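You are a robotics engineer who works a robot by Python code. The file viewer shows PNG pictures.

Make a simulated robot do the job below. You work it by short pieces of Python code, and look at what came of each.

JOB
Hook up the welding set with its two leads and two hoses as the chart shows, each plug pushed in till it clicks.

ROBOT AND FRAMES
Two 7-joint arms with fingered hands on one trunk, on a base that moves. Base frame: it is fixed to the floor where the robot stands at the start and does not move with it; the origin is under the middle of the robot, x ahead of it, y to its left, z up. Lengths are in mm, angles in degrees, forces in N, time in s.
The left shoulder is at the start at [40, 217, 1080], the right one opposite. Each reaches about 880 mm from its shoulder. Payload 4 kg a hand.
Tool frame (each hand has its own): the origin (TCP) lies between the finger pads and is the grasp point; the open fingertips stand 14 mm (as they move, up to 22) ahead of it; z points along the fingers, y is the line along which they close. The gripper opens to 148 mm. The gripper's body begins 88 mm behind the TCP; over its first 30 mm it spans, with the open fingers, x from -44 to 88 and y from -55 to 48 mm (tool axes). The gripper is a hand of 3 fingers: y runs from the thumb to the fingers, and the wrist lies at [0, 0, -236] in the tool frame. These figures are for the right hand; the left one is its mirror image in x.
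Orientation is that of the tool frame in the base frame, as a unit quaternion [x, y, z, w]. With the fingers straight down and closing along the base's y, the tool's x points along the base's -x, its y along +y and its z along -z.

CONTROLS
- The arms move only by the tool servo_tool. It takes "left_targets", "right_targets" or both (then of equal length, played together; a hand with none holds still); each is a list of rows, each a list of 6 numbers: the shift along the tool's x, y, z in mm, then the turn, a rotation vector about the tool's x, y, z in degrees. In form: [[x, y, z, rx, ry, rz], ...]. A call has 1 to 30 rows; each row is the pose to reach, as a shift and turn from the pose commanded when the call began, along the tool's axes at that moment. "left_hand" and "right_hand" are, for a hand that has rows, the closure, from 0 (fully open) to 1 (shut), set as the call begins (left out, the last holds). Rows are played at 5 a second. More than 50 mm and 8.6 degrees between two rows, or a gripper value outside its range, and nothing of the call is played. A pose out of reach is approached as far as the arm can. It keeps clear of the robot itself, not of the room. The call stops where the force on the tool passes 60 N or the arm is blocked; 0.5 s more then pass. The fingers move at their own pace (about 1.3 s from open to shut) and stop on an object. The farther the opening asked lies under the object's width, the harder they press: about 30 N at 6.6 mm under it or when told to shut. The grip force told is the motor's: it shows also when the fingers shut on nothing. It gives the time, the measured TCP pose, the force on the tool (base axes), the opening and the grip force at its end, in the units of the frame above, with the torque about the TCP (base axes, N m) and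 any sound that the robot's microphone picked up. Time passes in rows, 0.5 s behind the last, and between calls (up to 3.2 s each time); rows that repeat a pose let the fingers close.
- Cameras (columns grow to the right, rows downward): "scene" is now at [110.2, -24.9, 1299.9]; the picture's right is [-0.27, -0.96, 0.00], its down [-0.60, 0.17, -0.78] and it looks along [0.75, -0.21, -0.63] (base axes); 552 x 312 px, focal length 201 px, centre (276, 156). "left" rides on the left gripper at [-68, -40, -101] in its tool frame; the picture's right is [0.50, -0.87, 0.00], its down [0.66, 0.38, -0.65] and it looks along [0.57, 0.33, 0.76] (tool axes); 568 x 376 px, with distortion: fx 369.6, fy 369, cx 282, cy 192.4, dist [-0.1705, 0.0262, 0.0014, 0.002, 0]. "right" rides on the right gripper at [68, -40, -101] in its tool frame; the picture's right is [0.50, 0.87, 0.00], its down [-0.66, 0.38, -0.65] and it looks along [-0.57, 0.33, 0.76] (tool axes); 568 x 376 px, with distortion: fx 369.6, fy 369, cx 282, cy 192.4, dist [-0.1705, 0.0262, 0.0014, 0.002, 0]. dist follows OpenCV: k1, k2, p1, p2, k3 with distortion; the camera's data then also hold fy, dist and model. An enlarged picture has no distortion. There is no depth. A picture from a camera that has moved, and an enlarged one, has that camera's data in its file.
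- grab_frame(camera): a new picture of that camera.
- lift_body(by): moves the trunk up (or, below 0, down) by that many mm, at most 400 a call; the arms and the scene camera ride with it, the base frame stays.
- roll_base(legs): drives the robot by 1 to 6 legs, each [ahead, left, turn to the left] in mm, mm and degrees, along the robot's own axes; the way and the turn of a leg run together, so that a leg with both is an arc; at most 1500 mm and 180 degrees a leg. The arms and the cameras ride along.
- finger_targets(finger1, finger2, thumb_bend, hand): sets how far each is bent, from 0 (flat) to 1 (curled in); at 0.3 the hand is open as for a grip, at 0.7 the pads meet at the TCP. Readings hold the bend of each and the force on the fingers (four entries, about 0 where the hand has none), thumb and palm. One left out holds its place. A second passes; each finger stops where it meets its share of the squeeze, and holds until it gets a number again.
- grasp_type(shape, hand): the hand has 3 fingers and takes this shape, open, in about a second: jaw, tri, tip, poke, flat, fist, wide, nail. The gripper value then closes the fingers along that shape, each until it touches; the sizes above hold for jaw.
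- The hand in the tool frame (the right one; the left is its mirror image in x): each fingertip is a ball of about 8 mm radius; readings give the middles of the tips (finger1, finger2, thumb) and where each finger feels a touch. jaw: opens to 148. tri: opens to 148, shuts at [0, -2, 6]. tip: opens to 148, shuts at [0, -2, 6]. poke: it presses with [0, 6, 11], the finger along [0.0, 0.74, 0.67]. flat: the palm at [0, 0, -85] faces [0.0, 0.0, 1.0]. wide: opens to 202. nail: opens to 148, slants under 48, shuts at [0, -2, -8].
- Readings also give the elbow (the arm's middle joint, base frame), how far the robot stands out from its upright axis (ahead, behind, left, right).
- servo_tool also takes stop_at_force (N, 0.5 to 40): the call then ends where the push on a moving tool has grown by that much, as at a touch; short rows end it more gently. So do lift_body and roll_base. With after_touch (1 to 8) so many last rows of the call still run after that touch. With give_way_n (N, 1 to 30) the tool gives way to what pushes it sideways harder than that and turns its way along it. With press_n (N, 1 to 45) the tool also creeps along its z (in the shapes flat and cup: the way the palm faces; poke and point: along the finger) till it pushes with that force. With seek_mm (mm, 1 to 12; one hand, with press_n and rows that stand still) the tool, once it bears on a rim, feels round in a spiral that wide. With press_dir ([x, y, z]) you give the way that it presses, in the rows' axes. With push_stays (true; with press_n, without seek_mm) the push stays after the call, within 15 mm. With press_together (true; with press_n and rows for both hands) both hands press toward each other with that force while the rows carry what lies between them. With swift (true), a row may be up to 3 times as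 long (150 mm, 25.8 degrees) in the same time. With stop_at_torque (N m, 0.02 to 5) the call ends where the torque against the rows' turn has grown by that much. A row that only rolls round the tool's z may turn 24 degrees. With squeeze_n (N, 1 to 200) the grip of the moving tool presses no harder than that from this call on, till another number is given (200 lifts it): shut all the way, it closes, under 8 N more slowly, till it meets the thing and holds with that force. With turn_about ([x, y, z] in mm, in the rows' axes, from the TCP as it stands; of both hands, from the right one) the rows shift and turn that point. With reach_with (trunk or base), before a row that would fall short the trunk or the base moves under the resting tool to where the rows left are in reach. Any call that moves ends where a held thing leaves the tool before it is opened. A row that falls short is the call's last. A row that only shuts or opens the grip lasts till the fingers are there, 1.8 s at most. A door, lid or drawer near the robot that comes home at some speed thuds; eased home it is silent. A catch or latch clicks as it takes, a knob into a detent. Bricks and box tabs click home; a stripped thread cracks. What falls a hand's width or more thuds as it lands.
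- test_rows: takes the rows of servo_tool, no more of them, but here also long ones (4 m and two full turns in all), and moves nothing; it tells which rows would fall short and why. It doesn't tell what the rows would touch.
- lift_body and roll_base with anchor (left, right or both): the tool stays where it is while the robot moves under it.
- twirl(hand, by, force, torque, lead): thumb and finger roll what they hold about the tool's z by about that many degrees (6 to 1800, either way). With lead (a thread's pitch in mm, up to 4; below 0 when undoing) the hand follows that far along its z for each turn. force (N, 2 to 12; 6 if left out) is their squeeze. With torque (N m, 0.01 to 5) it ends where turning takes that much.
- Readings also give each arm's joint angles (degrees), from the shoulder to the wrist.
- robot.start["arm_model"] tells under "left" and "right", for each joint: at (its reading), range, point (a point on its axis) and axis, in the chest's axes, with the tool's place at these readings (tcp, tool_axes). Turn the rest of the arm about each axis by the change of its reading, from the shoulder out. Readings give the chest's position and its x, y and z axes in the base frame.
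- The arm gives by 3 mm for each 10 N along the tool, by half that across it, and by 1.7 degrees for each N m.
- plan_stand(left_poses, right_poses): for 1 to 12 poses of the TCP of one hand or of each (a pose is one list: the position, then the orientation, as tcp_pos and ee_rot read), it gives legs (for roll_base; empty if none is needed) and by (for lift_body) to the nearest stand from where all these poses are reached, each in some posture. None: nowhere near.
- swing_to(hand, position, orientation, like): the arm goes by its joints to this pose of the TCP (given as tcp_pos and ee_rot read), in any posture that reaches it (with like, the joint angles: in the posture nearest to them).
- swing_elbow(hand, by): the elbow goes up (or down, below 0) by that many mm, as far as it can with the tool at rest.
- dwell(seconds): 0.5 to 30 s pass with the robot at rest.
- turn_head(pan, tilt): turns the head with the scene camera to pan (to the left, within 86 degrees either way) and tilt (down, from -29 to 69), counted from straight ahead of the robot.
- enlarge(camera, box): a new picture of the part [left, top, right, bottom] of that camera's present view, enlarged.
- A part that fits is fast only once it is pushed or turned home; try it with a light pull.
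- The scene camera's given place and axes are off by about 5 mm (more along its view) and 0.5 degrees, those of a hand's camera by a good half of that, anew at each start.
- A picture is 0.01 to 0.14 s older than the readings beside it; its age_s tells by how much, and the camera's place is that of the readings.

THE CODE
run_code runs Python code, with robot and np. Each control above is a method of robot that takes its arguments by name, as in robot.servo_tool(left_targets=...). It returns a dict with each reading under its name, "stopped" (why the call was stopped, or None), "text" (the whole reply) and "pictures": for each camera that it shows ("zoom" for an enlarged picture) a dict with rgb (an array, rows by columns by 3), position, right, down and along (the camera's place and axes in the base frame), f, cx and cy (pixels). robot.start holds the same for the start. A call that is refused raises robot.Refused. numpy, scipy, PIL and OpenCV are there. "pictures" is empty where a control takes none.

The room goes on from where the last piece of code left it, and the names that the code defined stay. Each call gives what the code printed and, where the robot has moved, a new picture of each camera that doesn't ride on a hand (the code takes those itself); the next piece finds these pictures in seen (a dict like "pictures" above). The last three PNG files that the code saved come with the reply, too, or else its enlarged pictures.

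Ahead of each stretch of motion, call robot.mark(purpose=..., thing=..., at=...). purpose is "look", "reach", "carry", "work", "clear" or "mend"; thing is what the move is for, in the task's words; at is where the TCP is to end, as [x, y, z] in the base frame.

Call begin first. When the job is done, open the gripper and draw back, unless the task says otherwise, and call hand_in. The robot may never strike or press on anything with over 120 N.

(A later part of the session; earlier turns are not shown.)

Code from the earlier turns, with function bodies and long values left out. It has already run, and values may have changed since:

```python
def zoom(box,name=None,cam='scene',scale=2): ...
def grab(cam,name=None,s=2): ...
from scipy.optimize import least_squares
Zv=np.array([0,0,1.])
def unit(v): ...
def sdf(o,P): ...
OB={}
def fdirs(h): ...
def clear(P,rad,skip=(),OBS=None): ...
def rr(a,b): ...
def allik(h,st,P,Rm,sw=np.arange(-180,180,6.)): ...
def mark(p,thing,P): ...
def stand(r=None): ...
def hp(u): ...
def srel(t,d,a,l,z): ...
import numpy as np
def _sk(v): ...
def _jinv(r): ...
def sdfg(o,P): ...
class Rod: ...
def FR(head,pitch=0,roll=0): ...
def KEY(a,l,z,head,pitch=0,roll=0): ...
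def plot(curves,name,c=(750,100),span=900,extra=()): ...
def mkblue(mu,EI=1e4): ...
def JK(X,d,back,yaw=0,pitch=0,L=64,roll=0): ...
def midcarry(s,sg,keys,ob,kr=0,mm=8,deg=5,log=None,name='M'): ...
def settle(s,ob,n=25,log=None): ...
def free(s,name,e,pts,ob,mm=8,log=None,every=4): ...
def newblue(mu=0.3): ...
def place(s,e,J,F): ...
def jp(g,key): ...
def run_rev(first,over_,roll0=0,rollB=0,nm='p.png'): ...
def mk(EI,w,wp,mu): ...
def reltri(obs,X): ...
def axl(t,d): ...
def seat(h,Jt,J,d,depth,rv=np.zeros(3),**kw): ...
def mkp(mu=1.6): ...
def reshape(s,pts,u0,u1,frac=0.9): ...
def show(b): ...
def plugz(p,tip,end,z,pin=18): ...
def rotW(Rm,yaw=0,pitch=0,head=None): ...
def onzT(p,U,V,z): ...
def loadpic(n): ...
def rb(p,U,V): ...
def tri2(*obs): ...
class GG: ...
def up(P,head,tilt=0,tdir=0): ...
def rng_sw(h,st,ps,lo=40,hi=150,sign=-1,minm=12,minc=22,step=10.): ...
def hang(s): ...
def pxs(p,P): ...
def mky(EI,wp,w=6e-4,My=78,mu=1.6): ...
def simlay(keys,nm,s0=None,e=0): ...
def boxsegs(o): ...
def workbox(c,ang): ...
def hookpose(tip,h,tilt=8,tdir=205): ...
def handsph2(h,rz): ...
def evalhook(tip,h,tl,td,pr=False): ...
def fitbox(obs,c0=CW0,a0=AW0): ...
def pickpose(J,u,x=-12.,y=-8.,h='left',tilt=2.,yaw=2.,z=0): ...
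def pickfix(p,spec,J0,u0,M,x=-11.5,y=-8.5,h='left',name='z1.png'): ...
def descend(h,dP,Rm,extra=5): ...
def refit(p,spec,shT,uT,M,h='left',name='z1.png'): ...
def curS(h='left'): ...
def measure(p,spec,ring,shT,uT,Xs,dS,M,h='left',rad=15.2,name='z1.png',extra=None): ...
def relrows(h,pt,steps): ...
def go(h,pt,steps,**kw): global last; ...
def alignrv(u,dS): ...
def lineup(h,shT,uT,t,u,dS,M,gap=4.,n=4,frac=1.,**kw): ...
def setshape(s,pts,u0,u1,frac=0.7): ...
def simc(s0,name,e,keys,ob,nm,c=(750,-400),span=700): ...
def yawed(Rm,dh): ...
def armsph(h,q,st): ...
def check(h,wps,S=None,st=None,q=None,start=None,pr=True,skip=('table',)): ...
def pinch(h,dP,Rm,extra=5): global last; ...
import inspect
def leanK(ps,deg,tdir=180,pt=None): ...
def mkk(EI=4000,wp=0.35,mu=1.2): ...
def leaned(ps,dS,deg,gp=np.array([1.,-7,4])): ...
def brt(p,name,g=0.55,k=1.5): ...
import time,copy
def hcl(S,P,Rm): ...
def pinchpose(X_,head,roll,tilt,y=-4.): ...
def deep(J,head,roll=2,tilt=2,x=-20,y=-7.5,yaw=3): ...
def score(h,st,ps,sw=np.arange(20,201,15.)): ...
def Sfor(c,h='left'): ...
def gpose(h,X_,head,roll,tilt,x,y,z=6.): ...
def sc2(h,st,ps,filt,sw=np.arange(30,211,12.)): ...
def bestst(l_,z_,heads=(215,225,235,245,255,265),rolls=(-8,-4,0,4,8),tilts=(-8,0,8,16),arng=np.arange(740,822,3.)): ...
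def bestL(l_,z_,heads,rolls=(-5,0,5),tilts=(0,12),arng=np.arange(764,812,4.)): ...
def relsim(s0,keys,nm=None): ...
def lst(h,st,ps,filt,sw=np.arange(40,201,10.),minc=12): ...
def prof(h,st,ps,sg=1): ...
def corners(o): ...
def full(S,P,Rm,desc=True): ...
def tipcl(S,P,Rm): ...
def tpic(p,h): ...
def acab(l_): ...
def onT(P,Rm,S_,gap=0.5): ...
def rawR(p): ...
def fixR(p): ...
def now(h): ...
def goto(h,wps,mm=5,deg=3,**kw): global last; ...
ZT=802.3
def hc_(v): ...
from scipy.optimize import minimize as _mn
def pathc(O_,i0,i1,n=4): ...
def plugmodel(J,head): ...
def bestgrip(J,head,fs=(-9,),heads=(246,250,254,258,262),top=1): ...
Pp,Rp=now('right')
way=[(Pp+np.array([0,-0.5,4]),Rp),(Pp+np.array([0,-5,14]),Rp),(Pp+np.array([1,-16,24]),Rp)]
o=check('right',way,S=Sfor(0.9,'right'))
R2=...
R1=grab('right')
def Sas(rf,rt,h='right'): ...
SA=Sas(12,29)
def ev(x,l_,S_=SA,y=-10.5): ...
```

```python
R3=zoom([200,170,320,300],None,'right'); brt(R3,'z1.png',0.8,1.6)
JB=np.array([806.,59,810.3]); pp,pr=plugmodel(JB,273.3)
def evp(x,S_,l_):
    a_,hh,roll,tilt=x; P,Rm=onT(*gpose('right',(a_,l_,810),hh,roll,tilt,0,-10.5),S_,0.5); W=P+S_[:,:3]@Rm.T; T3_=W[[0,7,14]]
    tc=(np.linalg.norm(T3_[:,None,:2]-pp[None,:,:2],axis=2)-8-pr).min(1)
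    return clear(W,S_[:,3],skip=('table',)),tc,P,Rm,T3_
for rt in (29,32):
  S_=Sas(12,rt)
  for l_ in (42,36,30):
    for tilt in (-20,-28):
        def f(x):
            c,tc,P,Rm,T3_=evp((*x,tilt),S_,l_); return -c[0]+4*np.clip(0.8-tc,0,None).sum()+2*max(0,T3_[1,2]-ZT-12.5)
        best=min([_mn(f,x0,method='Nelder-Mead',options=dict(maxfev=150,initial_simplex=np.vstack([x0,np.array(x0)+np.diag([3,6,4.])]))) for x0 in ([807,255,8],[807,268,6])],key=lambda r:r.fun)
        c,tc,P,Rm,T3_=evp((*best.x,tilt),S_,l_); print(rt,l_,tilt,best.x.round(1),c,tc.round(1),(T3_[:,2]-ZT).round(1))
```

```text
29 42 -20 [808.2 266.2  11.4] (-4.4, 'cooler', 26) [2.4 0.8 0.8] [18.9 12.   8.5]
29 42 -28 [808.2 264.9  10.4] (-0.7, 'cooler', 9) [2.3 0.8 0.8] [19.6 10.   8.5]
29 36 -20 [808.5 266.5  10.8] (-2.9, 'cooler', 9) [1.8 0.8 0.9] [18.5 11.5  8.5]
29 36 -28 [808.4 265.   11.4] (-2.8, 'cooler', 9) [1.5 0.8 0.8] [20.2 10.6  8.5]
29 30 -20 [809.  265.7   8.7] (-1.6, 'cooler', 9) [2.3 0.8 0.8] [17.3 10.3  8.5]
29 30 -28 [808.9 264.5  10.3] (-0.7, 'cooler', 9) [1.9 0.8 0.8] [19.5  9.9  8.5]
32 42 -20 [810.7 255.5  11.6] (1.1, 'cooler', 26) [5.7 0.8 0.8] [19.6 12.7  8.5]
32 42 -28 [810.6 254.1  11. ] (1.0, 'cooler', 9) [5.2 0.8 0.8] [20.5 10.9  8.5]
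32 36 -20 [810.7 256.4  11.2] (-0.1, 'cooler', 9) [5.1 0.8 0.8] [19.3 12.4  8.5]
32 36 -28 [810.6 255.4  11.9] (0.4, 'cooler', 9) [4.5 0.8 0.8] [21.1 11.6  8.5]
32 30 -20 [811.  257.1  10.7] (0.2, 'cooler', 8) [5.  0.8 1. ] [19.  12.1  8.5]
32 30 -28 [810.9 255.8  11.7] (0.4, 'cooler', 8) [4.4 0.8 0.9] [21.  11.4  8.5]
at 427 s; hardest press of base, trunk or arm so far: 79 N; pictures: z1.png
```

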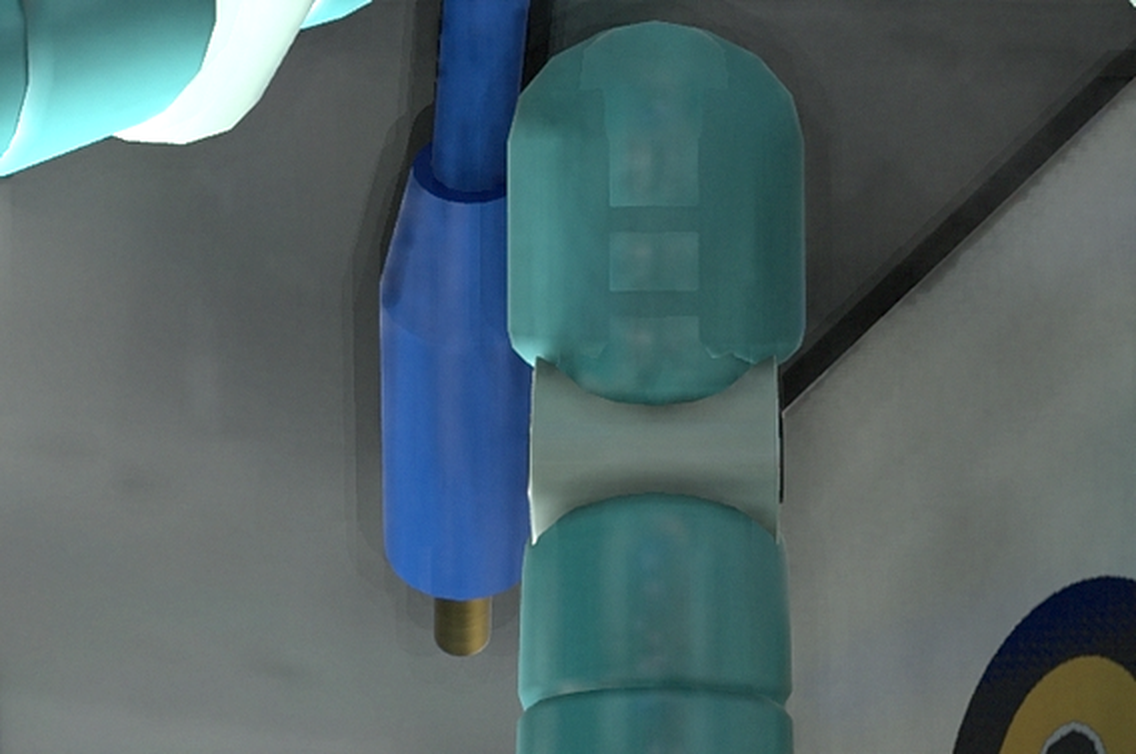

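```python
def straddle(JB,head,l_,tilt,S_,x0s=None):
    global pp,pr
    pp,pr=plugmodel(JB,head)
    def f(x):
        c,tc,P,Rm,T3_=evp((*x,tilt),S_,l_); return -c[0]+4*np.clip(1.2-tc,0,None).sum()+1.0*max(0,T3_[1,2]-ZT-9.5)+1.0*max(0,T3_[2,2]-ZT-10.5)
    a0=JB[0]+(JB[1]-l_)*np.tan(np.radians(head-270))
    best=min([_mn(f,x0,method='Nelder-Mead',options=dict(maxfev=130,initial_simplex=np.vstack([x0,np.array(x0)+np.diag([3,6,3.])]))) for x0 in ([a0,256,3],[a0,268,0])],key=lambda r:r.fun)
    return (best.x,)+evp((*best.x,tilt),S_,l_)
S32=Sas(12,32)
for aJ,hJ in ((796,270),(790,268),(784,266),(778,264)):
    for l_,tilt in ((40,-14),(40,-22),(32,-14),(32,-22)):
        x,c,tc,P,Rm,T3_=straddle(np.array([aJ,59,810.3]),hJ,l_,tilt,S32); print(aJ,hJ,l_,tilt,x.round(1),c,tc.round(1),(T3_[:,2]-ZT).round(1))
```

```text
796 270 40 -14 [799.6 255.4   7.8] (2.2, 'cooler', 26) [5.8 1.2 1.2] [16.1 11.1  8.5]
796 270 40 -22 [799.6 253.9   5.7] (7.6, 'cooler', 26) [5.8 1.1 1.2] [16.2  8.5  8.6]
796 270 32 -14 [799.5 255.6   7.4] (2.9, 'cooler', 26) [5.6 1.2 1.2] [15.9 10.9  8.5]
796 270 32 -22 [799.5 255.1   6. ] (6.4, 'chartbase', 32) [5.5 1.3 1.2] [16.4  8.6  8.5]
790 268 40 -14 [792.9 254.3   4.8] (3.9, 'torch', 18) [6.  1.4 1.4] [14.2  9.2  8.5]
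790 268 40 -22 [793.2 256.3   3.1] (7.8, 'chartbase', 25) [6.  2.2 1.2] [16.3  8.5 10.3]
790 268 32 -14 [792.7 253.5   4.1] (5.7, 'chartbase', 25) [5.9 1.2 1.2] [13.7  8.7  8.5]
790 268 32 -22 [792.7 256.1   3.3] (7.4, 'chartbase', 32) [5.5 2.  1.5] [16.3  8.5 10.2]
784 266 40 -14 [786.2 256.6   1.5] (3.5, 'cooler', 26) [5.8 2.3 1.7] [13.5  8.5 10. ]
784 266 40 -22 [786.9 260.9   1.3] (6.5, 'cooler', 26) [5.9 4.  1.2] [16.3  8.5 11.5]
784 266 32 -14 [785.9 257.5   0.8] (4.3, 'cooler', 26) [5.6 2.6 1.5] [13.5  8.5 10.5]
784 266 32 -22 [786.4 262.2   0.7] (7.4, 'chartbase', 32) [5.4 4.2 1.2] [16.3  8.5 12. ]
778 264 40 -14 [780.4 262.   -0.6] (2.4, 'chartbase', 32) [5.9 4.5 1.2] [13.5  8.5 11.4]
778 264 40 -22 [779.8 266.2  -0.3] (5.1, 'chartbase', 32) [4.7 4.6 1.7] [16.3  8.5 12.6]
778 264 32 -14 [779.5 262.9  -1.2] (3.0, 'cooler', 26) [5.1 4.6 1.2] [13.5  8.5 11.8]
778 264 32 -22 [779.4 268.   -1.7] (7.1, 'chartbase', 32) [4.1 5.3 1.2] [16.3  8.5 13.5]
at 427 s; hardest press of base, trunk or arm so far: 79 N; pictures: none, as the robot has not moved
```

```python
JB=np.array([806.,59,810.3])
for S_,nm in ((S32,32),(Sas(10,29),29)):
  for l_ in (52,60,68,78):
    for tilt in (-22,-32):
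        pp,pr=plugmodel(JB,272)
        def f(x):
            c,tc,P,Rm,T3_=evp((*x,tilt),S_,l_); return -c[0]+4*np.clip(1.2-tc,0,None).sum()+2*max(0,T3_[1,2]-ZT-10.5)
        best=min([_mn(f,x0,method='Nelder-Mead',options=dict(maxfev=130,initial_simplex=np.vstack([x0,np.array(x0)+np.diag([3,6,3.])]))) for x0 in ([807,252,6],[806,262,3])],key=lambda r:r.fun)
        c,tc,P,Rm,T3_=evp((*best.x,tilt),S_,l_)
        f2=lambda x:-evp((best.x[0]-15,x[0],x[1],tilt),S_,l_)[0][0]+0.1*abs(x[0]-best.x[1])
        b2=_mn(f2,[best.x[1],0],method='Nelder-Mead',options=dict(maxfev=60,initial_simplex=np.array([[best.x[1],0],[best.x[1]+5,0],[best.x[1],3]])))
        print(nm,l_,tilt,best.x.round(1),c,tc.round(1),(T3_[:,2]-ZT).round(1),'| swept',b2.x.round(0),evp((best.x[0]-15,*b2.x,tilt),S_,l_)[0])
```

```text
32 52 -22 [810.8 252.3   8.8] (-1.8, 'torch', 18) [8.3 1.3 2.1] [18.2 10.5  8.5] | swept [259.   6.] (2.2, 'cooler', 26)
32 52 -32 [810.2 252.3   9.8] (3.0, 'torch', 18) [7.  1.2 2.6] [20.4  9.6  8.5] | swept [260.   3.] (7.8, 'torch', 17)
32 60 -22 [812.7 249.4   7.6] (-2.3, 'torch', 18) [12.3  2.6  1.2] [17.4  9.7  8.5] | swept [265.   6.] (-0.1, 'torch', 18)
32 60 -32 [808.8 256.6   7.8] (0.1, 'cooler', 11) [7.9 1.4 5.9] [19.4  8.5  8.8] | swept [264.   5.] (2.5, 'torch', 17)
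32 68 -22 [812.3 247.7   5.4] (-1.7, 'torch', 18) [13.4  3.1  1.2] [16.3  8.5  8.8] | swept [215. -12.] (1.4, 'cooler', 4)
32 68 -32 [811.5 243.2  -0.8] (-1.0, 'torch', 18) [12.8  1.2  1.2] [19.5  8.5 14.6] | swept [254.  -9.] (-6.8, 'cooler', 21)
32 78 -22 [812.2 250.    4.2] (-1.3, 'torch', 18) [13.8  6.2  1.2] [16.3  8.5  9.6] | swept [214. -15.] (3.2, 'cooler', 4)
32 78 -32 [811.8 247.2   2.3] (-2.9, 'torch', 18) [13.1  5.3  1.2] [19.5  8.5 12.5] | swept [218. -24.] (1.1, 'torch', 18)
29 52 -22 [808.8 261.1  11.3] (-1.9, 'cooler', 26) [4.6 0.7 1.2] [18.4 12.   8.5] | swept [259.   5.] (2.6, 'cooler', 26)
29 52 -32 [808.9 258.7  10.3] (0.3, 'cooler', 10) [4.3 0.7 1.2] [19.1 10.1  8.5] | swept [260.   3.] (7.9, 'cooler', 21)
29 60 -22 [809.7 257.3   8.8] (-2.5, 'cooler', 26) [7.7 1.5 2. ] [16.9 10.5  8.5] | swept [265.   5.] (0.2, 'cooler', 26)
29 60 -32 [810.5 254.3   7.1] (0.4, 'cooler', 11) [8.2 2.  1.2] [17.6  8.5  8.8] | swept [258.   1.] (1.7, 'cooler', 26)
29 68 -22 [810.  251.9   5.5] (-2.1, 'torch', 18) [9.5 2.1 1.2] [15.   8.6  8.5] | swept [210. -18.] (1.7, 'cooler', 21)
29 68 -32 [810.1 252.5   5. ] (-3.2, 'torch', 18) [9.2 2.8 1.2] [17.6  8.5 10.1] | swept [267.   7.] (-0.6, 'cooler', 26)
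29 78 -22 [809.7 253.7   4. ] (-1.6, 'cooler', 26) [9.7 4.9 1.3] [15.   8.5  9.4] | swept [213. -17.] (3.4, 'chartbase', 27)
29 78 -32 [809.7 253.5   4.4] (-3.4, 'cooler', 26) [9.3 5.3 1.3] [17.7  8.5 10.5] | swept [263.  -4.] (-10.0, 'cooler', 26)
at 427 s; hardest press of base, trunk or arm so far: 79 N; pictures: none, as the robot has not moved
```

```python
SC=Sas(6,11)
p0=gpose('right',(807.6,102,810),250,0,1,0,-5.5); p0=(np.array([p0[0][0],p0[0][1],817.]),p0[1])
p1=gpose('right',(799,102,810),222,-2,1,0,-5.5); p1=(np.array([p1[0][0],p1[0][1],817.]),p1[1])
pm=gpose('right',(804.5,102,810),236,-1,1,0,-5.5); pm=(np.array([pm[0][0],pm[0][1],817.]),pm[1])
for ps in (p0,pm,p1): print(ps[0].round(1),full(SC,*ps,desc=False))
o=check('right',[p0,pm,p1],S=SC)
if o['err']<1 and o['arm'][0]>10 and o['hand'][0]>3:
    mark('mend','blue hose: slide its plug sideways to where the hand fits',p1[0])
    goto('right',[(p0[0]+Zv*12,p0[1])],mm=4,hold=2,right_hand=0.97,squeeze_n=5)
    goto('right',[(p0[0]-Zv*4,p0[1])],mm=4,stop_at_force=5)
    R2=zoom([130,80,420,272],None,'right'); brt(R2,'z1.png',0.8,1.5); print(now('right')[0])
```

```text
[812.8 100.2 817. ] ((11.3, 'torch', 18), np.float64(31.4), np.float64(23.4))
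[809.2  99.  817. ] ((13.0, 'torch', 18), np.float64(38.5), np.float64(15.4))
[802.9  97.8 817. ] ((14.0, 'torch', 18), np.float64(48.7), np.float64(9.4))
check {'err': 0.3, 'arm': (14.3, 'cooler', 12, 4), 'hand': (11.3, 'torch', 18, 1), 'marg': 43} [  67.   54. -100.   63. -106.   68.  -71.] sw 110
right stop None t 428.3 P [812.6 102.8 827.8] F [ 0.8 -0.5  0.3] T [-0.  0.  0.] q [  71.   54. -104.   65. -107.   70.  -97.] sw 111 elbow [ 750. -132. 1209.] 
  >> left_mean force: [-0.19, -0.09, -0.15]
  >> right_mean force: [-0.18, -0.06, 0.03]
  >> right joints allow a turn about the tool's z of: [280.0, -70.0]
  >> hardest press of base, trunk or arm so far: 79 N
  >> stops so far: 2
right tips [[9.5, 4.6, 6.0], [-8.6, 4.2, 6.2], [-0.1, -10.7, 5.3]] bend [0.69, 0.69, 0.69] ff [0.0, 0.0, 0.0, 0.1, 0.0, 0.1] w 3.8 gf 0.1
right stop stopped in row 5 (right hand): the force on the tool changed by as much as was asked; the commanded pose now lies on the row's line, as far along as the tool got t 430.0 P [812.5 102.1 818.8] F [-1.4  0.1  2.6] T [-0.  0.  0.] q [  70.   53. -103.   63. -106.   69.  -98.] sw 112 elbow [ 748. -130. 1205.] 
  >> right joints allow a turn about the tool's z of: [280.0, -70.0]
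  >> hardest press of base, trunk or arm so far: 79 N
  >> stops so far: 2
  >> stopped in row 5 (right hand): the force on the tool changed by as much as was asked; the commanded pose now lies on the row's line, as far along as the tool got
right tips [[9.5, 4.6, 6.0], [-9.5, 5.3, 6.6], [1.0, -10.1, 5.7]] bend [0.69, 0.69, 0.69] ff [0.0, 0.1, 0.0, 0.0, 0.0, 0.1] w 3.5 gf 0.1
[812.9 101.1 820.1]
at 430 s; hardest press of base, trunk or arm so far: 79 N; pictures: scene, z1.png
```

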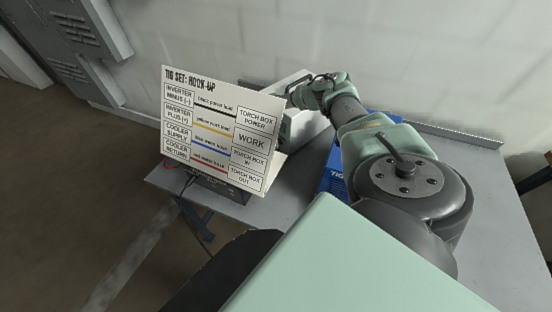

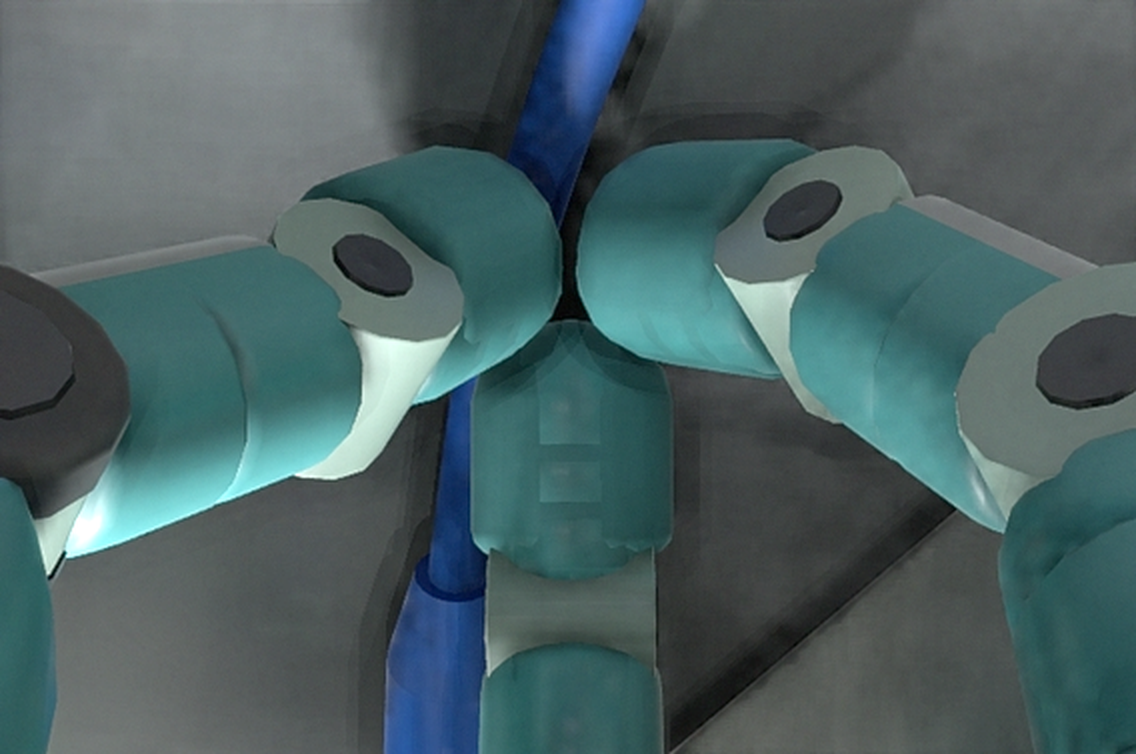

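```python
Pp,Rp=now('right'); gpt=np.array([0,-6,12.]); G=Pp+Rp@gpt
def rel_(da,dl,dz,dh): Rm=yawed(Rp,dh); return G+[da,dl,dz]-Rm@gpt,Rm
way=[rel_(-0.5,0,-1.0,-1),rel_(-6,0,-1.2,-9),rel_(-12,0,-1.2,-18)]
for ps in way: print(ps[0].round(1),full(SC,*ps,desc=False))
o=check('right',way,S=SC)
if o['err']<1 and o['arm'][0]>10 and o['hand'][0]>3:
    goto('right',way,mm=3,deg=3.5,stop_at_force=12)
    R2=zoom([130,120,420,312],None,'right'); brt(R2,'z1.png',0.8,1.5); print(now('right')[0])
```

```text
[812.4 101.  819.1] ((11.1, 'torch', 18), np.float64(30.9), np.float64(22.6))
[806.6 100.3 818.9] ((7.7, 'torch', 18), np.float64(36.6), np.float64(19.4))
[800.1  99.5 818.9] ((4.9, 'torch', 18), np.float64(43.6), np.float64(16.1))
check {'err': 0.2, 'arm': (17.6, 'cooler', 12, 0), 'hand': (4.9, 'torch', 18, 4), 'marg': 44} [  68.   53. -102.   64. -108.   69.  -79.] sw 111
right stop None t 432.2 P [802.4  99.4 817.4] F [ 4.3 -0.9  5. ] T [ 0.1 -0.  -0. ] q [  69.   54. -102.   67. -109.   69.  -77.] sw 111 elbow [ 748. -133. 1203.] 
  >> right joints allow a turn about the tool's z of: [260.0, -90.0]
  >> hardest press of base, trunk or arm so far: 79 N
  >> stops so far: 2
right tips [[9.5, 4.6, 6.0], [-9.5, 5.3, 6.6], [-0.8, -9.3, 4.8]] bend [0.69, 0.69, 0.68] ff [0.0, 0.0, 0.0, 0.1, 0.0, 0.1] w 5.2 gf 0.1
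[802.8  97.7 817.8]
at 432 s; hardest press of base, trunk or arm so far: 79 N; pictures: scene, z1.png
```

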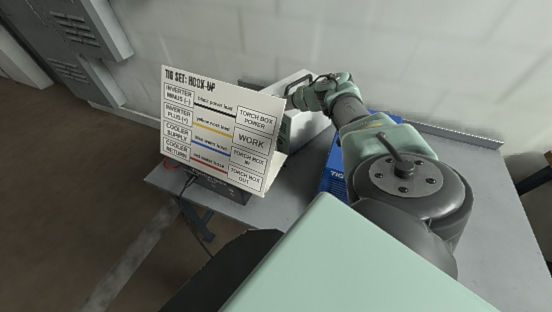

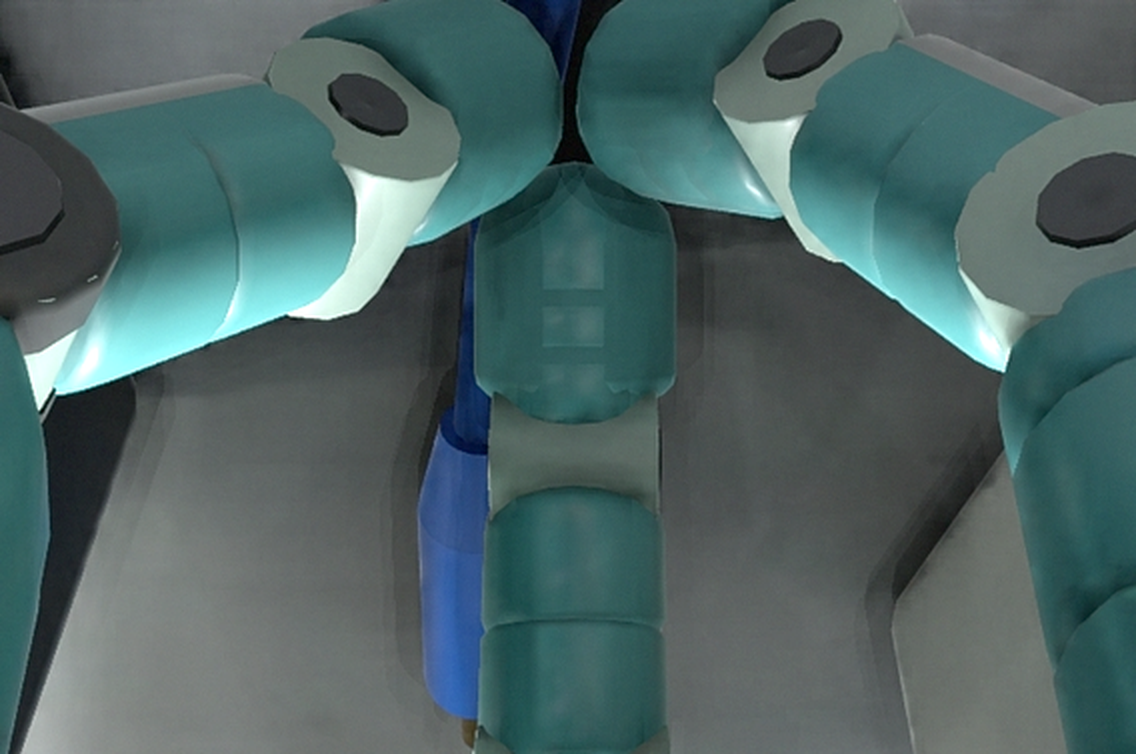

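```python
Pp,Rp=now('right')
way=[(Pp+np.array([1.5,0,5]),Rp),(Pp+np.array([3,-4,22]),yawed(Rp,3))]
o=check('right',way,S=SC)
if o['err']<1 and o['arm'][0]>10 and o['hand'][0]>3:
    mark('reach','blue hose, free plug',way[-1][0])
    goto('right',way,mm=7)
    R2=zoom([130,120,420,312],None,'right'); brt(R2,'z1.png',0.8,1.5); print(now('right')[0])
```

```text
check {'err': 0.2, 'arm': (24.6, 'cooler', 12, 0), 'hand': (9.2, 'torch', 18, 0), 'marg': 44} [  71.   55. -103.   68. -109.   71.  -81.] sw 110
right stop None t 433.4 P [803.   94.6 837.6] F [-0.5 -0.1 -0.7] T [-0. -0. -0.] q [  71.   56. -103.   70. -110.   71.  -79.] sw 110 elbow [ 756. -142. 1213.] 
  >> right joints allow a turn about the tool's z of: [260.0, -90.0]
  >> hardest press of base, trunk or arm so far: 79 N
  >> stops so far: 2
right tips [[9.5, 4.6, 6.0], [-9.5, 5.3, 6.6], [0.1, -9.6, 6.2]] bend [0.69, 0.69, 0.68] ff [0.1, 0.0, 0.1, 0.1, 0.0, 0.1] w 4.7 gf 0.0
[804.1  94.3 838.4]
at 433 s; hardest press of base, trunk or arm so far: 79 N; pictures: scene, z1.png
```

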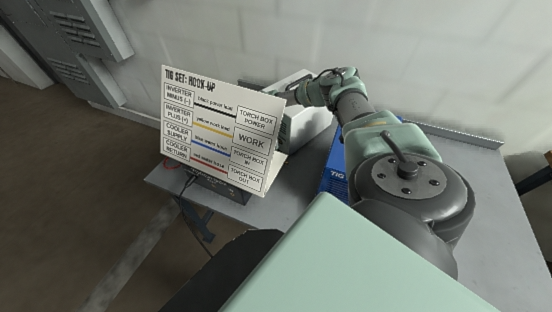

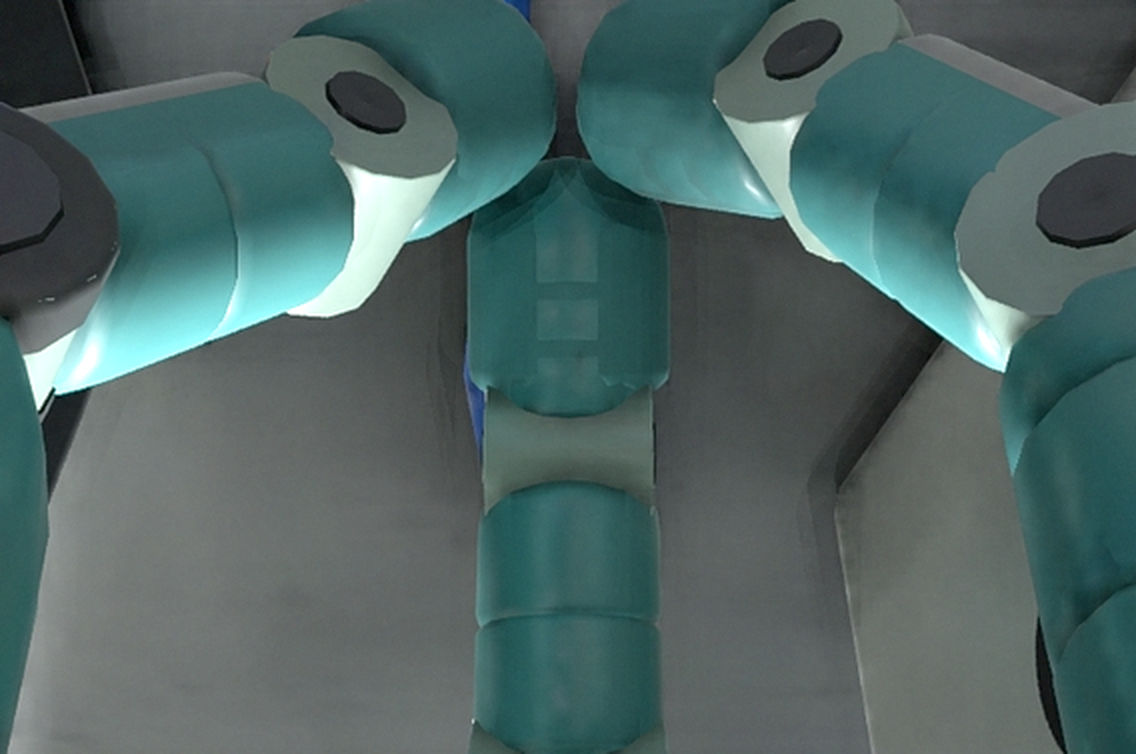

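```python
e1,e2=onzT(R2,464,372,810.3),onzT(R2,483,455,810.3); print(e1,e2,hp(unit(e2-e1)))
R1=grab('right'); brt(R1,'z1.png',0.8,1.3)
print([onzT(R2,515,0,807.5)])
def cfg(v): return gpose('right',v[:3],*v[3:],0,-10.5)
def cl_(v,S_): 
    P,Rm=cfg(v); return clear(P+S_[:,:3]@Rm.T,S_[:,3],skip=('table',))
def optpath(nom,S_,tgt=9,w=0.25,sc=np.array([6,8,12,7,3,5.]),zmin=None,it=3,fix=(),n=4):
    O_=np.array(nom,float); O0=O_.copy()
    def pc(O_,i0,i1): return np.array([cl_(O_[i]+(O_[i+1]-O_[i])*k/n,S_)[0] for i in range(i0,i1) for k in range(n)]+[cl_(O_[i1],S_)[0]])
    for _ in range(it):
        for i in range(1,len(O_)-1):
            if i in fix: continue
            def f(x):
                O2=O_.copy(); O2[i]=O0[i]+x*sc; c=pc(O2,i-1,i+1)
                return (np.clip(tgt-c,0,None)**2).mean()+w*(((O2[i]-(O2[i-1]+O2[i+1])/2)/sc)**2).sum()+(0 if zmin is None else max(0,zmin-O2[i,2])**2)
            x0=(O_[i]-O0[i])/sc; r_=_mn(f,x0,method='Nelder-Mead',options=dict(maxfev=140,initial_simplex=np.vstack([x0,x0+np.eye(6)*0.6]))); O_[i]=O0[i]+r_.x*sc
    print(O_.round(0)); print(pc(O_,0,len(O_)-1).round(0)); return O_
t0=time.time()
Oa=optpath([(796,100,833,236,-1,1),(796,80,836,238,1,-5),(795,60,836,243,2,-13),(793,44,835,250,3,-20),(793,34,831,255,3,-24)],SC,zmin=829)
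Ob=optpath([(796,100,833,236,-1,1),(795,90,900,238,1,0),(785,50,930,240,2,-8),(785,15,905,245,2,-22),(790,22,860,252,3,-24),(793,34,831,255,3,-24)],SC,zmin=829,tgt=12)
print(time.time()-t0)
```

```text
[784.4  44.5 810.3] [784.6  28.1 810.3] (270.6, 0.0)
[array([797.7,  97.1, 807.5])]
[[796. 100. 833. 236.  -1.   1.]
 [801.  86. 852. 234.   2.  -5.]
 [804.  70. 875. 229.   4. -15.]
 [804.  52. 906. 240.   4. -22.]
 [793.  34. 831. 255.   3. -24.]]
[ 9. 10. 10. 11. 11. 11. 11. 10. 10.  9.  8.  7.  7.  7.  6.  2. -1.]
[[796. 100. 833. 236.  -1.   1.]
 [802.  85. 885. 230.   2.  -2.]
 [795.  63. 917. 237.   4.  -6.]
 [794.  43. 930. 249.   6. -11.]
 [797.  24. 933. 262.   6. -16.]
 [793.  34. 831. 255.   3. -24.]]
[ 9. 10. 12. 13. 12. 12. 12. 13. 14. 13. 13. 13. 14. 12. 12. 12. 12.  8.  7.  4. -1.]
30.524953365325928
at 433 s; hardest press of base, trunk or arm so far: 79 N; pictures: z1.png
```

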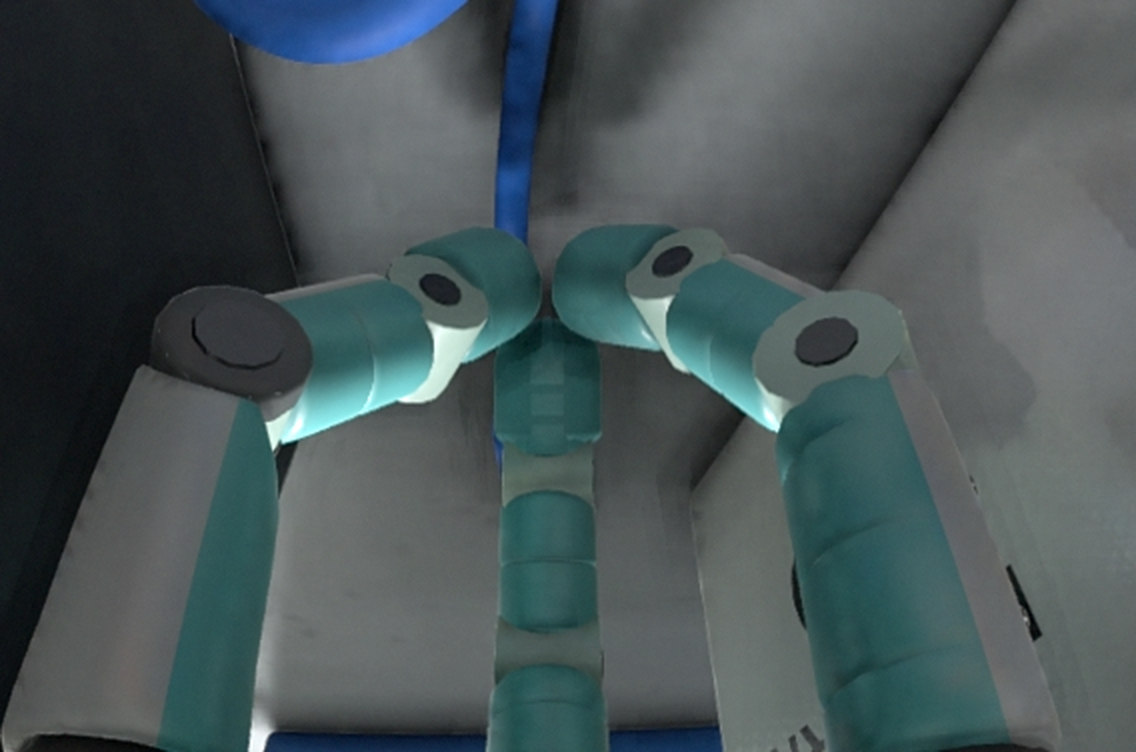

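```python
JB=np.array([793.,59,810.3])
for l_,tilt in ((42,-22),(36,-22),(42,-27),(36,-27),(36,-18)):
    x,c,tc,P,Rm,T3_=straddle(JB,269.5,l_,tilt,S32); W=S32[:,:3]@Rm.T
    print(l_,tilt,x.round(1),c,tc.round(1),(T3_[:,2]-ZT).round(1),'up',[clear(W+P+[0,0,dz],S32[:,3],skip=('table',)) for dz in (10,20)],'axis',[clear(W+P-Rm[:,2]*dz,S32[:,3],skip=('table',))[0] for dz in (10,20,40,60,80)])
```

```text
42 -22 [796.6 253.9   4.6] (7.7, 'cooler', 26) [6.2 1.3 1.4] [16.3  8.5  9.3] up [(1.6, 'chartbase', 25), (-1.2, 'chartbase', 25)] axis [0.8, -4.3, -3.3, -12.3, -10.2]
36 -22 [796.2 254.9   4.4] (7.9, 'cooler', 21) [5.6 1.2 1.4] [16.3  8.5  9.5] up [(2.3, 'chartbase', 25), (-0.2, 'chartbase', 25)] axis [1.5, -3.1, -2.1, -11.3, -10.6]
42 -27 [796.6 254.    4.2] (8.4, 'cooler', 21) [6.  1.5 1.4] [17.9  8.5 10.4] up [(2.5, 'chartbase', 25), (-1.8, 'chartbase', 25)] axis [2.0, -4.4, -6.1, -8.9, -7.0]
36 -27 [796.2 254.4   4.4] (7.7, 'cooler', 21) [5.4 1.2 1.3] [17.9  8.5 10.3] up [(2.5, 'chartbase', 25), (-1.9, 'chartbase', 25)] axis [2.1, -4.5, -6.3, -8.7, -6.8]
36 -18 [796.4 254.7   5.1] (6.0, 'torch', 32) [5.7 1.2 1.2] [15.1  8.7  8.5] up [(1.7, 'chartbase', 25), (-0.2, 'chartbase', 25)] axis [0.6, -3.2, -2.1, -11.3, -12.1]
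at 433 s; hardest press of base, trunk or arm so far: 79 N; pictures: none, as the robot has not moved
```

```python
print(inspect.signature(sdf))
def bsdf(o,X_):
    q_=np.abs((X_-o[1])@o[2])-o[3]; return np.linalg.norm(np.maximum(q_,0),axis=-1)+np.minimum(q_.max(-1),0)
BOX=['torch','chartbase','board','cooler','inverter']
def Rof(v,h='right'):
    return gpose(h,(0,0,0),v[3],v[4],v[5],0,0)[1]
def allc(v,S_,y=-10.5):
    Rm=Rof(v); W=np.array(v[:3])+(S_[:,:3]-[0,y,6])@Rm.T
    c=np.min([bsdf(OB[k],W) for k in BOX],axis=0)-S_[:,3]
    return c,W
v=np.array([796,40,812,254,4.5,-22.]); print(allc(v,S32)[0].min(),cl_(v,S32))
def lsqpath(nom,S_,tgt,plug=None,n=3,ws=0.35,freeend=False,sc=np.array([5,8,8,6,3,5.]),zt=0.3,wl=0.15):
    O0=np.array(nom,float); m=len(O0)
    def unpack(x): O_=O0.copy(); O_[1:m-1]+=x.reshape(-1,6)*sc; return O_
    def samples(O_): return [O_[i]+(O_[i+1]-O_[i])*k/n for i in range(m-1) for k in range(n)]+[O_[-1]]
    def f(x):
        O_=unpack(x); r=[]
        for v in samples(O_):
            c,W=allc(v,S_); e=np.clip(tgt-c,0,None); r.append(e**1.5/2); T3_=W[[0,7,14]]; r.append(3*np.clip(ZT+8+zt-T3_[:,2],0,None))
            if plug is not None: r.append(4*np.clip(1.2-(np.linalg.norm(T3_[:,None]-plug[0][None],axis=2)-8.3-plug[1]).min(1),0,None))
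        r.append(ws*(np.diff(O_,2,axis=0)/sc).ravel()); r.append(wl*(np.diff(O_,axis=0)/sc).ravel()); return np.concatenate(r)
    s_=least_squares(f,np.zeros((m-2)*6),diff_step=None,max_nfev=30,x_scale=1.0); O_=unpack(s_.x)
    print(O_.round(0).tolist()); print([round(float(allc(v,S_)[0].min())) for v in samples(O_)])
    if plug is not None: print([round(float((np.linalg.norm(allc(v,S_)[1][[0,7,14]][:,None]-plug[0][None],axis=2)-8-plug[1]).min()),1) for v in samples(O_)])
    return O_
plug=plugmodel(JB,269.5)
x,c,tc,P,Rm,T3_=straddle(JB,269.5,38,-23,S32); vG=np.array([*(P+Rm@[0,-10.5,6]),x[1],x[2],-23]); print(vG,c)
v0=np.array([*(now('right')[0]+now('right')[1]@[0,-10.5,6]),235,0,1]); print(v0, rr(Rof(v0),now('right')[1]))
t0=time.time()
Oc=lsqpath([v0,(803,88,870,232,2,-3),(800,62,915,238,4,-10),(792,25,915,245,4,-20),(792,5,870,250,3,-25),(794,12,833,253,3,-25),(795.5,25,820,254,4,-24),vG],Sas(10,30),10,plug); print(time.time()-t0)
Od=lsqpath([v0,(801,88,845,232,2,-4),(803,72,850,233,3,-12),(802,56,845,240,3,-19),(799,44,832,248,3,-23),(797,39,820,253,4,-24),vG],Sas(10,30),9,plug); print(time.time()-t0)
```

```text
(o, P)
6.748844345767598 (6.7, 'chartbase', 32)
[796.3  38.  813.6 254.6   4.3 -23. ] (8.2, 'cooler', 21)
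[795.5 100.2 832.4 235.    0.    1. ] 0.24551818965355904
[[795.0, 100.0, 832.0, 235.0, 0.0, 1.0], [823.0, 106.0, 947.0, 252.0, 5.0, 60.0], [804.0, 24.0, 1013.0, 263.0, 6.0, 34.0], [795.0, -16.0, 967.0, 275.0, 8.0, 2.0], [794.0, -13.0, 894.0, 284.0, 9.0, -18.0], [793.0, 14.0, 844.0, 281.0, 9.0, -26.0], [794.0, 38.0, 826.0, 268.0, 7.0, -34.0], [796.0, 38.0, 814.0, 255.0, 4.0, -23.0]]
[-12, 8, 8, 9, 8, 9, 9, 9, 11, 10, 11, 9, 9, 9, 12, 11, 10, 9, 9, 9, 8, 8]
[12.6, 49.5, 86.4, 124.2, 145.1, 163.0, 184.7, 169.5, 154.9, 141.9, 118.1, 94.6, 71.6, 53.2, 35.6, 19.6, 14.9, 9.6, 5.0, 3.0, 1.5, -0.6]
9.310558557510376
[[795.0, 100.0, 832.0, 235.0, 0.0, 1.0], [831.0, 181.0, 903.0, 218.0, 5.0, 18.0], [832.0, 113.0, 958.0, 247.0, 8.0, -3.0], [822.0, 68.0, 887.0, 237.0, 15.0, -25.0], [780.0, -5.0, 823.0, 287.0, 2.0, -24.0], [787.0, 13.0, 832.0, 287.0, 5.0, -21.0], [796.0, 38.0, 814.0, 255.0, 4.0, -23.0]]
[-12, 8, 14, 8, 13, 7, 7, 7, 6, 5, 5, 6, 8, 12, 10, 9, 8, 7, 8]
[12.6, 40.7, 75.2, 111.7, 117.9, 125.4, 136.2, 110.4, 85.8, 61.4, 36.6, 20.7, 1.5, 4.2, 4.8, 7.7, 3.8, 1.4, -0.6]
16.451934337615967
at 433 s; hardest press of base, trunk or arm so far: 79 N; pictures: none, as the robot has not moved
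```

```python
for H in [(792,15,833,258,3,-24),(792,5,833,258,3,-24),(790,-5,833,258,2,-24),(792,15,833,266,4,-26),(792,5,833,266,4,-26),(793,22,832,264,5,-28)]:
    print(H,round(allc(H,S32)[0].min(),1),allc(H,S32)[0].argmin(),cl_(np.array(H,float),S32))
H1=np.array([792,5,834,262,4,-25.])
t0=time.time()
Oc=lsqpath([v0,(801,86,860,232,2,-2),(800,66,905,236,3,-8),(792,35,925,245,3,-15),(790,5,900,255,3,-22),(791,0,860,260,4,-25),H1],SC,11,None,ws=0.6,wl=0.35); print(time.time()-t0)
Od=lsqpath([H1,(793,15,828,260,4,-25),(795,27,819,257,4,-24),vG],S32,9,plug,ws=0.6,wl=0.35); print(time.time()-t0)
```

```text
(792, 15, 833, 258, 3, -24) 0.2 25 (0.2, 'chartbase', 25)
(792, 5, 833, 258, 3, -24) 0.5 4 (0.5, 'cooler', 4)
(790, -5, 833, 258, 2, -24) 1.0 4 (1.0, 'cooler', 4)
(792, 15, 833, 266, 4, -26) 5.9 25 (5.9, 'chartbase', 25)
(792, 5, 833, 266, 4, -26) 3.9 4 (3.9, 'cooler', 4)
(793, 22, 832, 264, 5, -28) 2.9 25 (2.9, 'chartbase', 25)
[[795.0, 100.0, 832.0, 235.0, 0.0, 1.0], [819.0, 129.0, 872.0, 238.0, 8.0, 41.0], [821.0, 88.0, 928.0, 247.0, 10.0, 20.0], [804.0, 48.0, 944.0, 250.0, 10.0, -8.0], [797.0, 24.0, 926.0, 271.0, 9.0, -23.0], [793.0, 16.0, 885.0, 283.0, 9.0, -27.0], [792.0, 5.0, 834.0, 262.0, 4.0, -25.0]]
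[-12, 8, 13, 10, 10, 10, 9, 10, 10, 10, 10, 10, 10, 10, 9, 11, 11, 9, 5]
6.280537843704224
[[792.0, 5.0, 834.0, 262.0, 4.0, -25.0], [789.0, 20.0, 828.0, 275.0, 6.0, -29.0], [792.0, 31.0, 824.0, 268.0, 6.0, -30.0], [796.0, 38.0, 814.0, 255.0, 4.0, -23.0]]
[3, 7, 9, 9, 10, 9, 9, 8, 7, 8]
[14.8, 10.2, 6.6, 4.5, 4.0, 3.6, 3.4, 2.2, 1.5, 1.3]
7.2849743366241455
at 433 s; hardest press of base, trunk or arm so far: 79 N; pictures: none, as the robot has not moved
```

```python
def bsdf(o,X_):
    q_=np.abs((X_-o[1])@o[2].T)-o[3]; return np.linalg.norm(np.maximum(q_,0),axis=-1)+np.minimum(q_.max(-1),0)
print(allc(v0,SC)[0].min(),cl_(v0,SC))
H1=np.array([790,19,832,274,6,-28.])
print(allc(H1,S32)[0].min(),allc(H1,SC)[0].min())
Oc=lsqpath([v0,(801,86,860,232,2,-2),(800,66,905,238,3,-8),(796,42,925,250,6,-15),(794,22,900,268,8,-24),(792,17,860,276,8,-27),H1],SC,11,None,ws=0.6,wl=0.35)
Od=lsqpath([H1,(792,29,824,268,6,-29),(795,36,818,260,5,-26),vG],S32,9,plug,ws=0.6,wl=0.35)
WA=[cfg(v) for v in Oc[1:]]; WB=[cfg(v) for v in Od[1:]]
o=check('right',WA,S=SC); o=check('right',WA+WB,S=SC)
```

```text
7.977699033925816 (8.0, 'torch', 18)
9.967935329885329 9.967935329885329
[[795.0, 100.0, 832.0, 235.0, 0.0, 1.0], [804.0, 76.0, 871.0, 236.0, 5.0, 0.0], [805.0, 53.0, 903.0, 242.0, 11.0, -4.0], [802.0, 32.0, 918.0, 253.0, 14.0, -11.0], [802.0, 16.0, 908.0, 268.0, 12.0, -19.0], [798.0, 13.0, 875.0, 275.0, 10.0, -25.0], [790.0, 19.0, 832.0, 274.0, 6.0, -28.0]]
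[8, 10, 12, 11, 11, 10, 11, 11, 10, 12, 10, 10, 10, 10, 11, 11, 11, 10, 10]
[[790.0, 19.0, 832.0, 274.0, 6.0, -28.0], [793.0, 28.0, 825.0, 267.0, 6.0, -31.0], [795.0, 36.0, 820.0, 260.0, 5.0, -30.0], [796.0, 38.0, 814.0, 255.0, 4.0, -23.0]]
[10, 9, 9, 9, 9, 9, 9, 8, 8, 8]
[7.8, 6.4, 5.2, 4.2, 3.5, 2.9, 2.4, 1.9, 1.5, 1.3]
check {'err': 0.3, 'arm': (-8.9, 'inverter', 11, 21), 'hand': (8.3, 'torch', 18, 0), 'marg': 24} [  68.   79. -116.   97. -127.   20.  -79.] sw 127
check {'err': 0.3, 'arm': (-16.5, 'inverter', 11, 23), 'hand': (7.8, 'cooler', 21, 26), 'marg': 12} [  62.   73. -107.   95. -141.   37.  -55.] sw 121
at 433 s; hardest press of base, trunk or arm so far: 79 N; pictures: none, as the robot has not moved
```

```python
st=stand(); print(st)
def lst2(st,ps,sw=np.arange(100,181,10.)):
    o=[]
    for s,q_,m in allik('right',st,*ps,sw=sw):
        if m<0 or q_[5]<0 or q_[0]<0: continue
        S_,W=armsph('right',q_,st); c=clear(S_[:,:3],S_[:,3]); o.append('%d:m%d,c%d%s,j6=%d'%(s,m,c[0],c[1][:3],q_[5]))
    return ' '.join(o)
for nm,v in (('vG',vG),('vG18',vG+[0,0,0,0,0,5]),('B2',Od[2]),('H1',H1),('A5',Oc[5]),('A4',Oc[4]),('A3',Oc[3])):
    print(nm,lst2(st,cfg(v)))
for s2 in [(st[0],st[1]+80,st[2],st[3]),(st[0],st[1]+80,st[2],1335),(st[0]+40,st[1]+130,st[2],1335)]:
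    print(s2)
    for nm,v in (('vG',vG),('H1',H1),('A3',Oc[3]),('v0',v0)): print('  ',nm,lst2(s2,cfg(v),np.arange(90,161,10.)))
```

```text
(np.float64(194.42836420140273), np.float64(-213.65890612707426), np.float64(70.4060609972165), np.float64(1294.6))
vG 100:m21,c-22inv,j6=52 110:m23,c3inv,j6=44 120:m23,c15inv,j6=37 130:m18,c27inv,j6=30
vG18 100:m24,c-8inv,j6=58 110:m28,c19inv,j6=49 120:m31,c29coo,j6=41 130:m15,c29coo,j6=33
B2 100:m20,c-41inv,j6=43 110:m19,c-17inv,j6=35 120:m14,c-8inv,j6=29 130:m5,c-2inv,j6=24
H1 110:m39,c-18inv,j6=34 120:m39,c-13inv,j6=25 130:m19,c-6inv,j6=17
A5 110:m34,c21inv,j6=41 120:m30,c27inv,j6=32
A4 100:m22,c42inv,j6=65 110:m26,c46boa,j6=56 120:m1,c46boa,j6=47
A3 100:m18,c14boa,j6=83 110:m24,c13boa,j6=73 120:m7,c10boa,j6=63
(np.float64(194.42836420140273), np.float64(-133.65890612707426), np.float64(70.4060609972165), np.float64(1294.6))
   vG 120:m19,c14inv,j6=36 130:m14,c27inv,j6=30
   H1 130:m1,c-6inv,j6=16
   A3 110:m20,c12boa,j6=73
   v0 90:m29,c32coo,j6=88 100:m38,c32coo,j6=79 110:m48,c32coo,j6=70 120:m30,c32coo,j6=61 130:m12,c32coo,j6=52
(np.float64(194.42836420140273), np.float64(-133.65890612707426), np.float64(70.4060609972165), 1335)
   vG 120:m17,c18inv,j6=33 130:m11,c29inv,j6=27 140:m0,c34inv,j6=23
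   H1 130:m35,c-4inv,j6=14 140:m3,c1inv,j6=7
   A3 100:m11,c12boa,j6=79 110:m16,c11boa,j6=70 120:m13,c9boa,j6=62
   v0 90:m29,c32coo,j6=83 100:m38,c32coo,j6=75 110:m47,c32coo,j6=67 120:m37,c32coo,j6=58 130:m19,c32coo,j6=50 140:m5,c32coo,j6=42
(np.float64(234.42836420140273), np.float64(-83.65890612707426), np.float64(70.4060609972165), 1335)
   vG 
   H1 150:m11,c6inv,j6=15
   A3 120:m8,c13boa,j6=67
   v0 90:m22,c32coo,j6=86 100:m30,c32coo,j6=76 110:m38,c32coo,j6=67 120:m40,c32coo,j6=58 130:m17,c32coo,j6=48 140:m0,c32coo,j6=39
at 433 s; hardest press of base, trunk or arm so far: 79 N; pictures: none, as the robot has not moved
```

```python
sol=[q_ for s,q_,m in allik('right',st,*cfg(vG),sw=np.array([114.])) if q_[5]>0 and q_[0]>0][0]
Sarm,Wr=armsph('right',sol,st); print(Sarm.round(0).tolist())
def elbow_of(Wp,sw=113.):
    return None
Eref=[]
for v in (v0,Oc[3],Oc[5],vG):
    q_=[q_ for s,q_,m in allik('right',st,*cfg(v),sw=np.array([113.])) if q_[5]>0 and q_[0]>0]
    if q_: S_,W=armsph('right',q_[0],st); Eref.append((S_[12,:3],S_[:,:3]))
print([(a.round(0),b[5].round(0),b[6].round(0)) for a,b in Eref])
```

```text
[[411.0, -248.0, 1296.0, 62.0], [470.0, -252.0, 1281.0, 55.0], [529.0, -256.0, 1266.0, 55.0], [589.0, -260.0, 1251.0, 55.0], [648.0, -264.0, 1237.0, 55.0], [707.0, -268.0, 1222.0, 55.0], [766.0, -272.0, 1207.0, 62.0], [766.0, -236.0, 1178.0, 45.0], [766.0, -199.0, 1150.0, 45.0], [766.0, -162.0, 1121.0, 45.0], [766.0, -125.0, 1093.0, 45.0], [765.0, -88.0, 1065.0, 50.0], [765.0, -51.0, 1036.0, 50.0], [528.0, -264.0, 1273.0, 50.0], [596.0, -273.0, 1259.0, 50.0], [664.0, -283.0, 1245.0, 50.0], [722.0, -290.0, 1234.0, 50.0], [791.0, -241.0, 1175.0, 50.0], [787.0, -218.0, 1158.0, 50.0], [784.0, -195.0, 1142.0, 50.0], [781.0, -173.0, 1125.0, 42.0], [778.0, -150.0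, 1108.0, 42.0], [775.0, -127.0, 1092.0, 42.0], [772.0, -104.0, 1075.0, 42.0], [769.0, -82.0, 1058.0, 42.0]]
[(array([ 807.,   98., 1074.]), array([ 694., -153., 1232.]), array([ 751., -134., 1220.])), (array([ 745.,   -1., 1151.]), array([ 716., -243., 1289.]), array([ 778., -242., 1288.])), (array([ 781.,  -91., 1093.]), array([ 707., -312., 1254.]), array([ 766., -325., 1246.])), (array([ 765.,  -51., 1036.]), array([ 706., -270., 1219.]), array([ 765., -275., 1204.]))]
at 433 s; hardest press of base, trunk or arm so far: 79 N; pictures: none, as the robot has not moved
```

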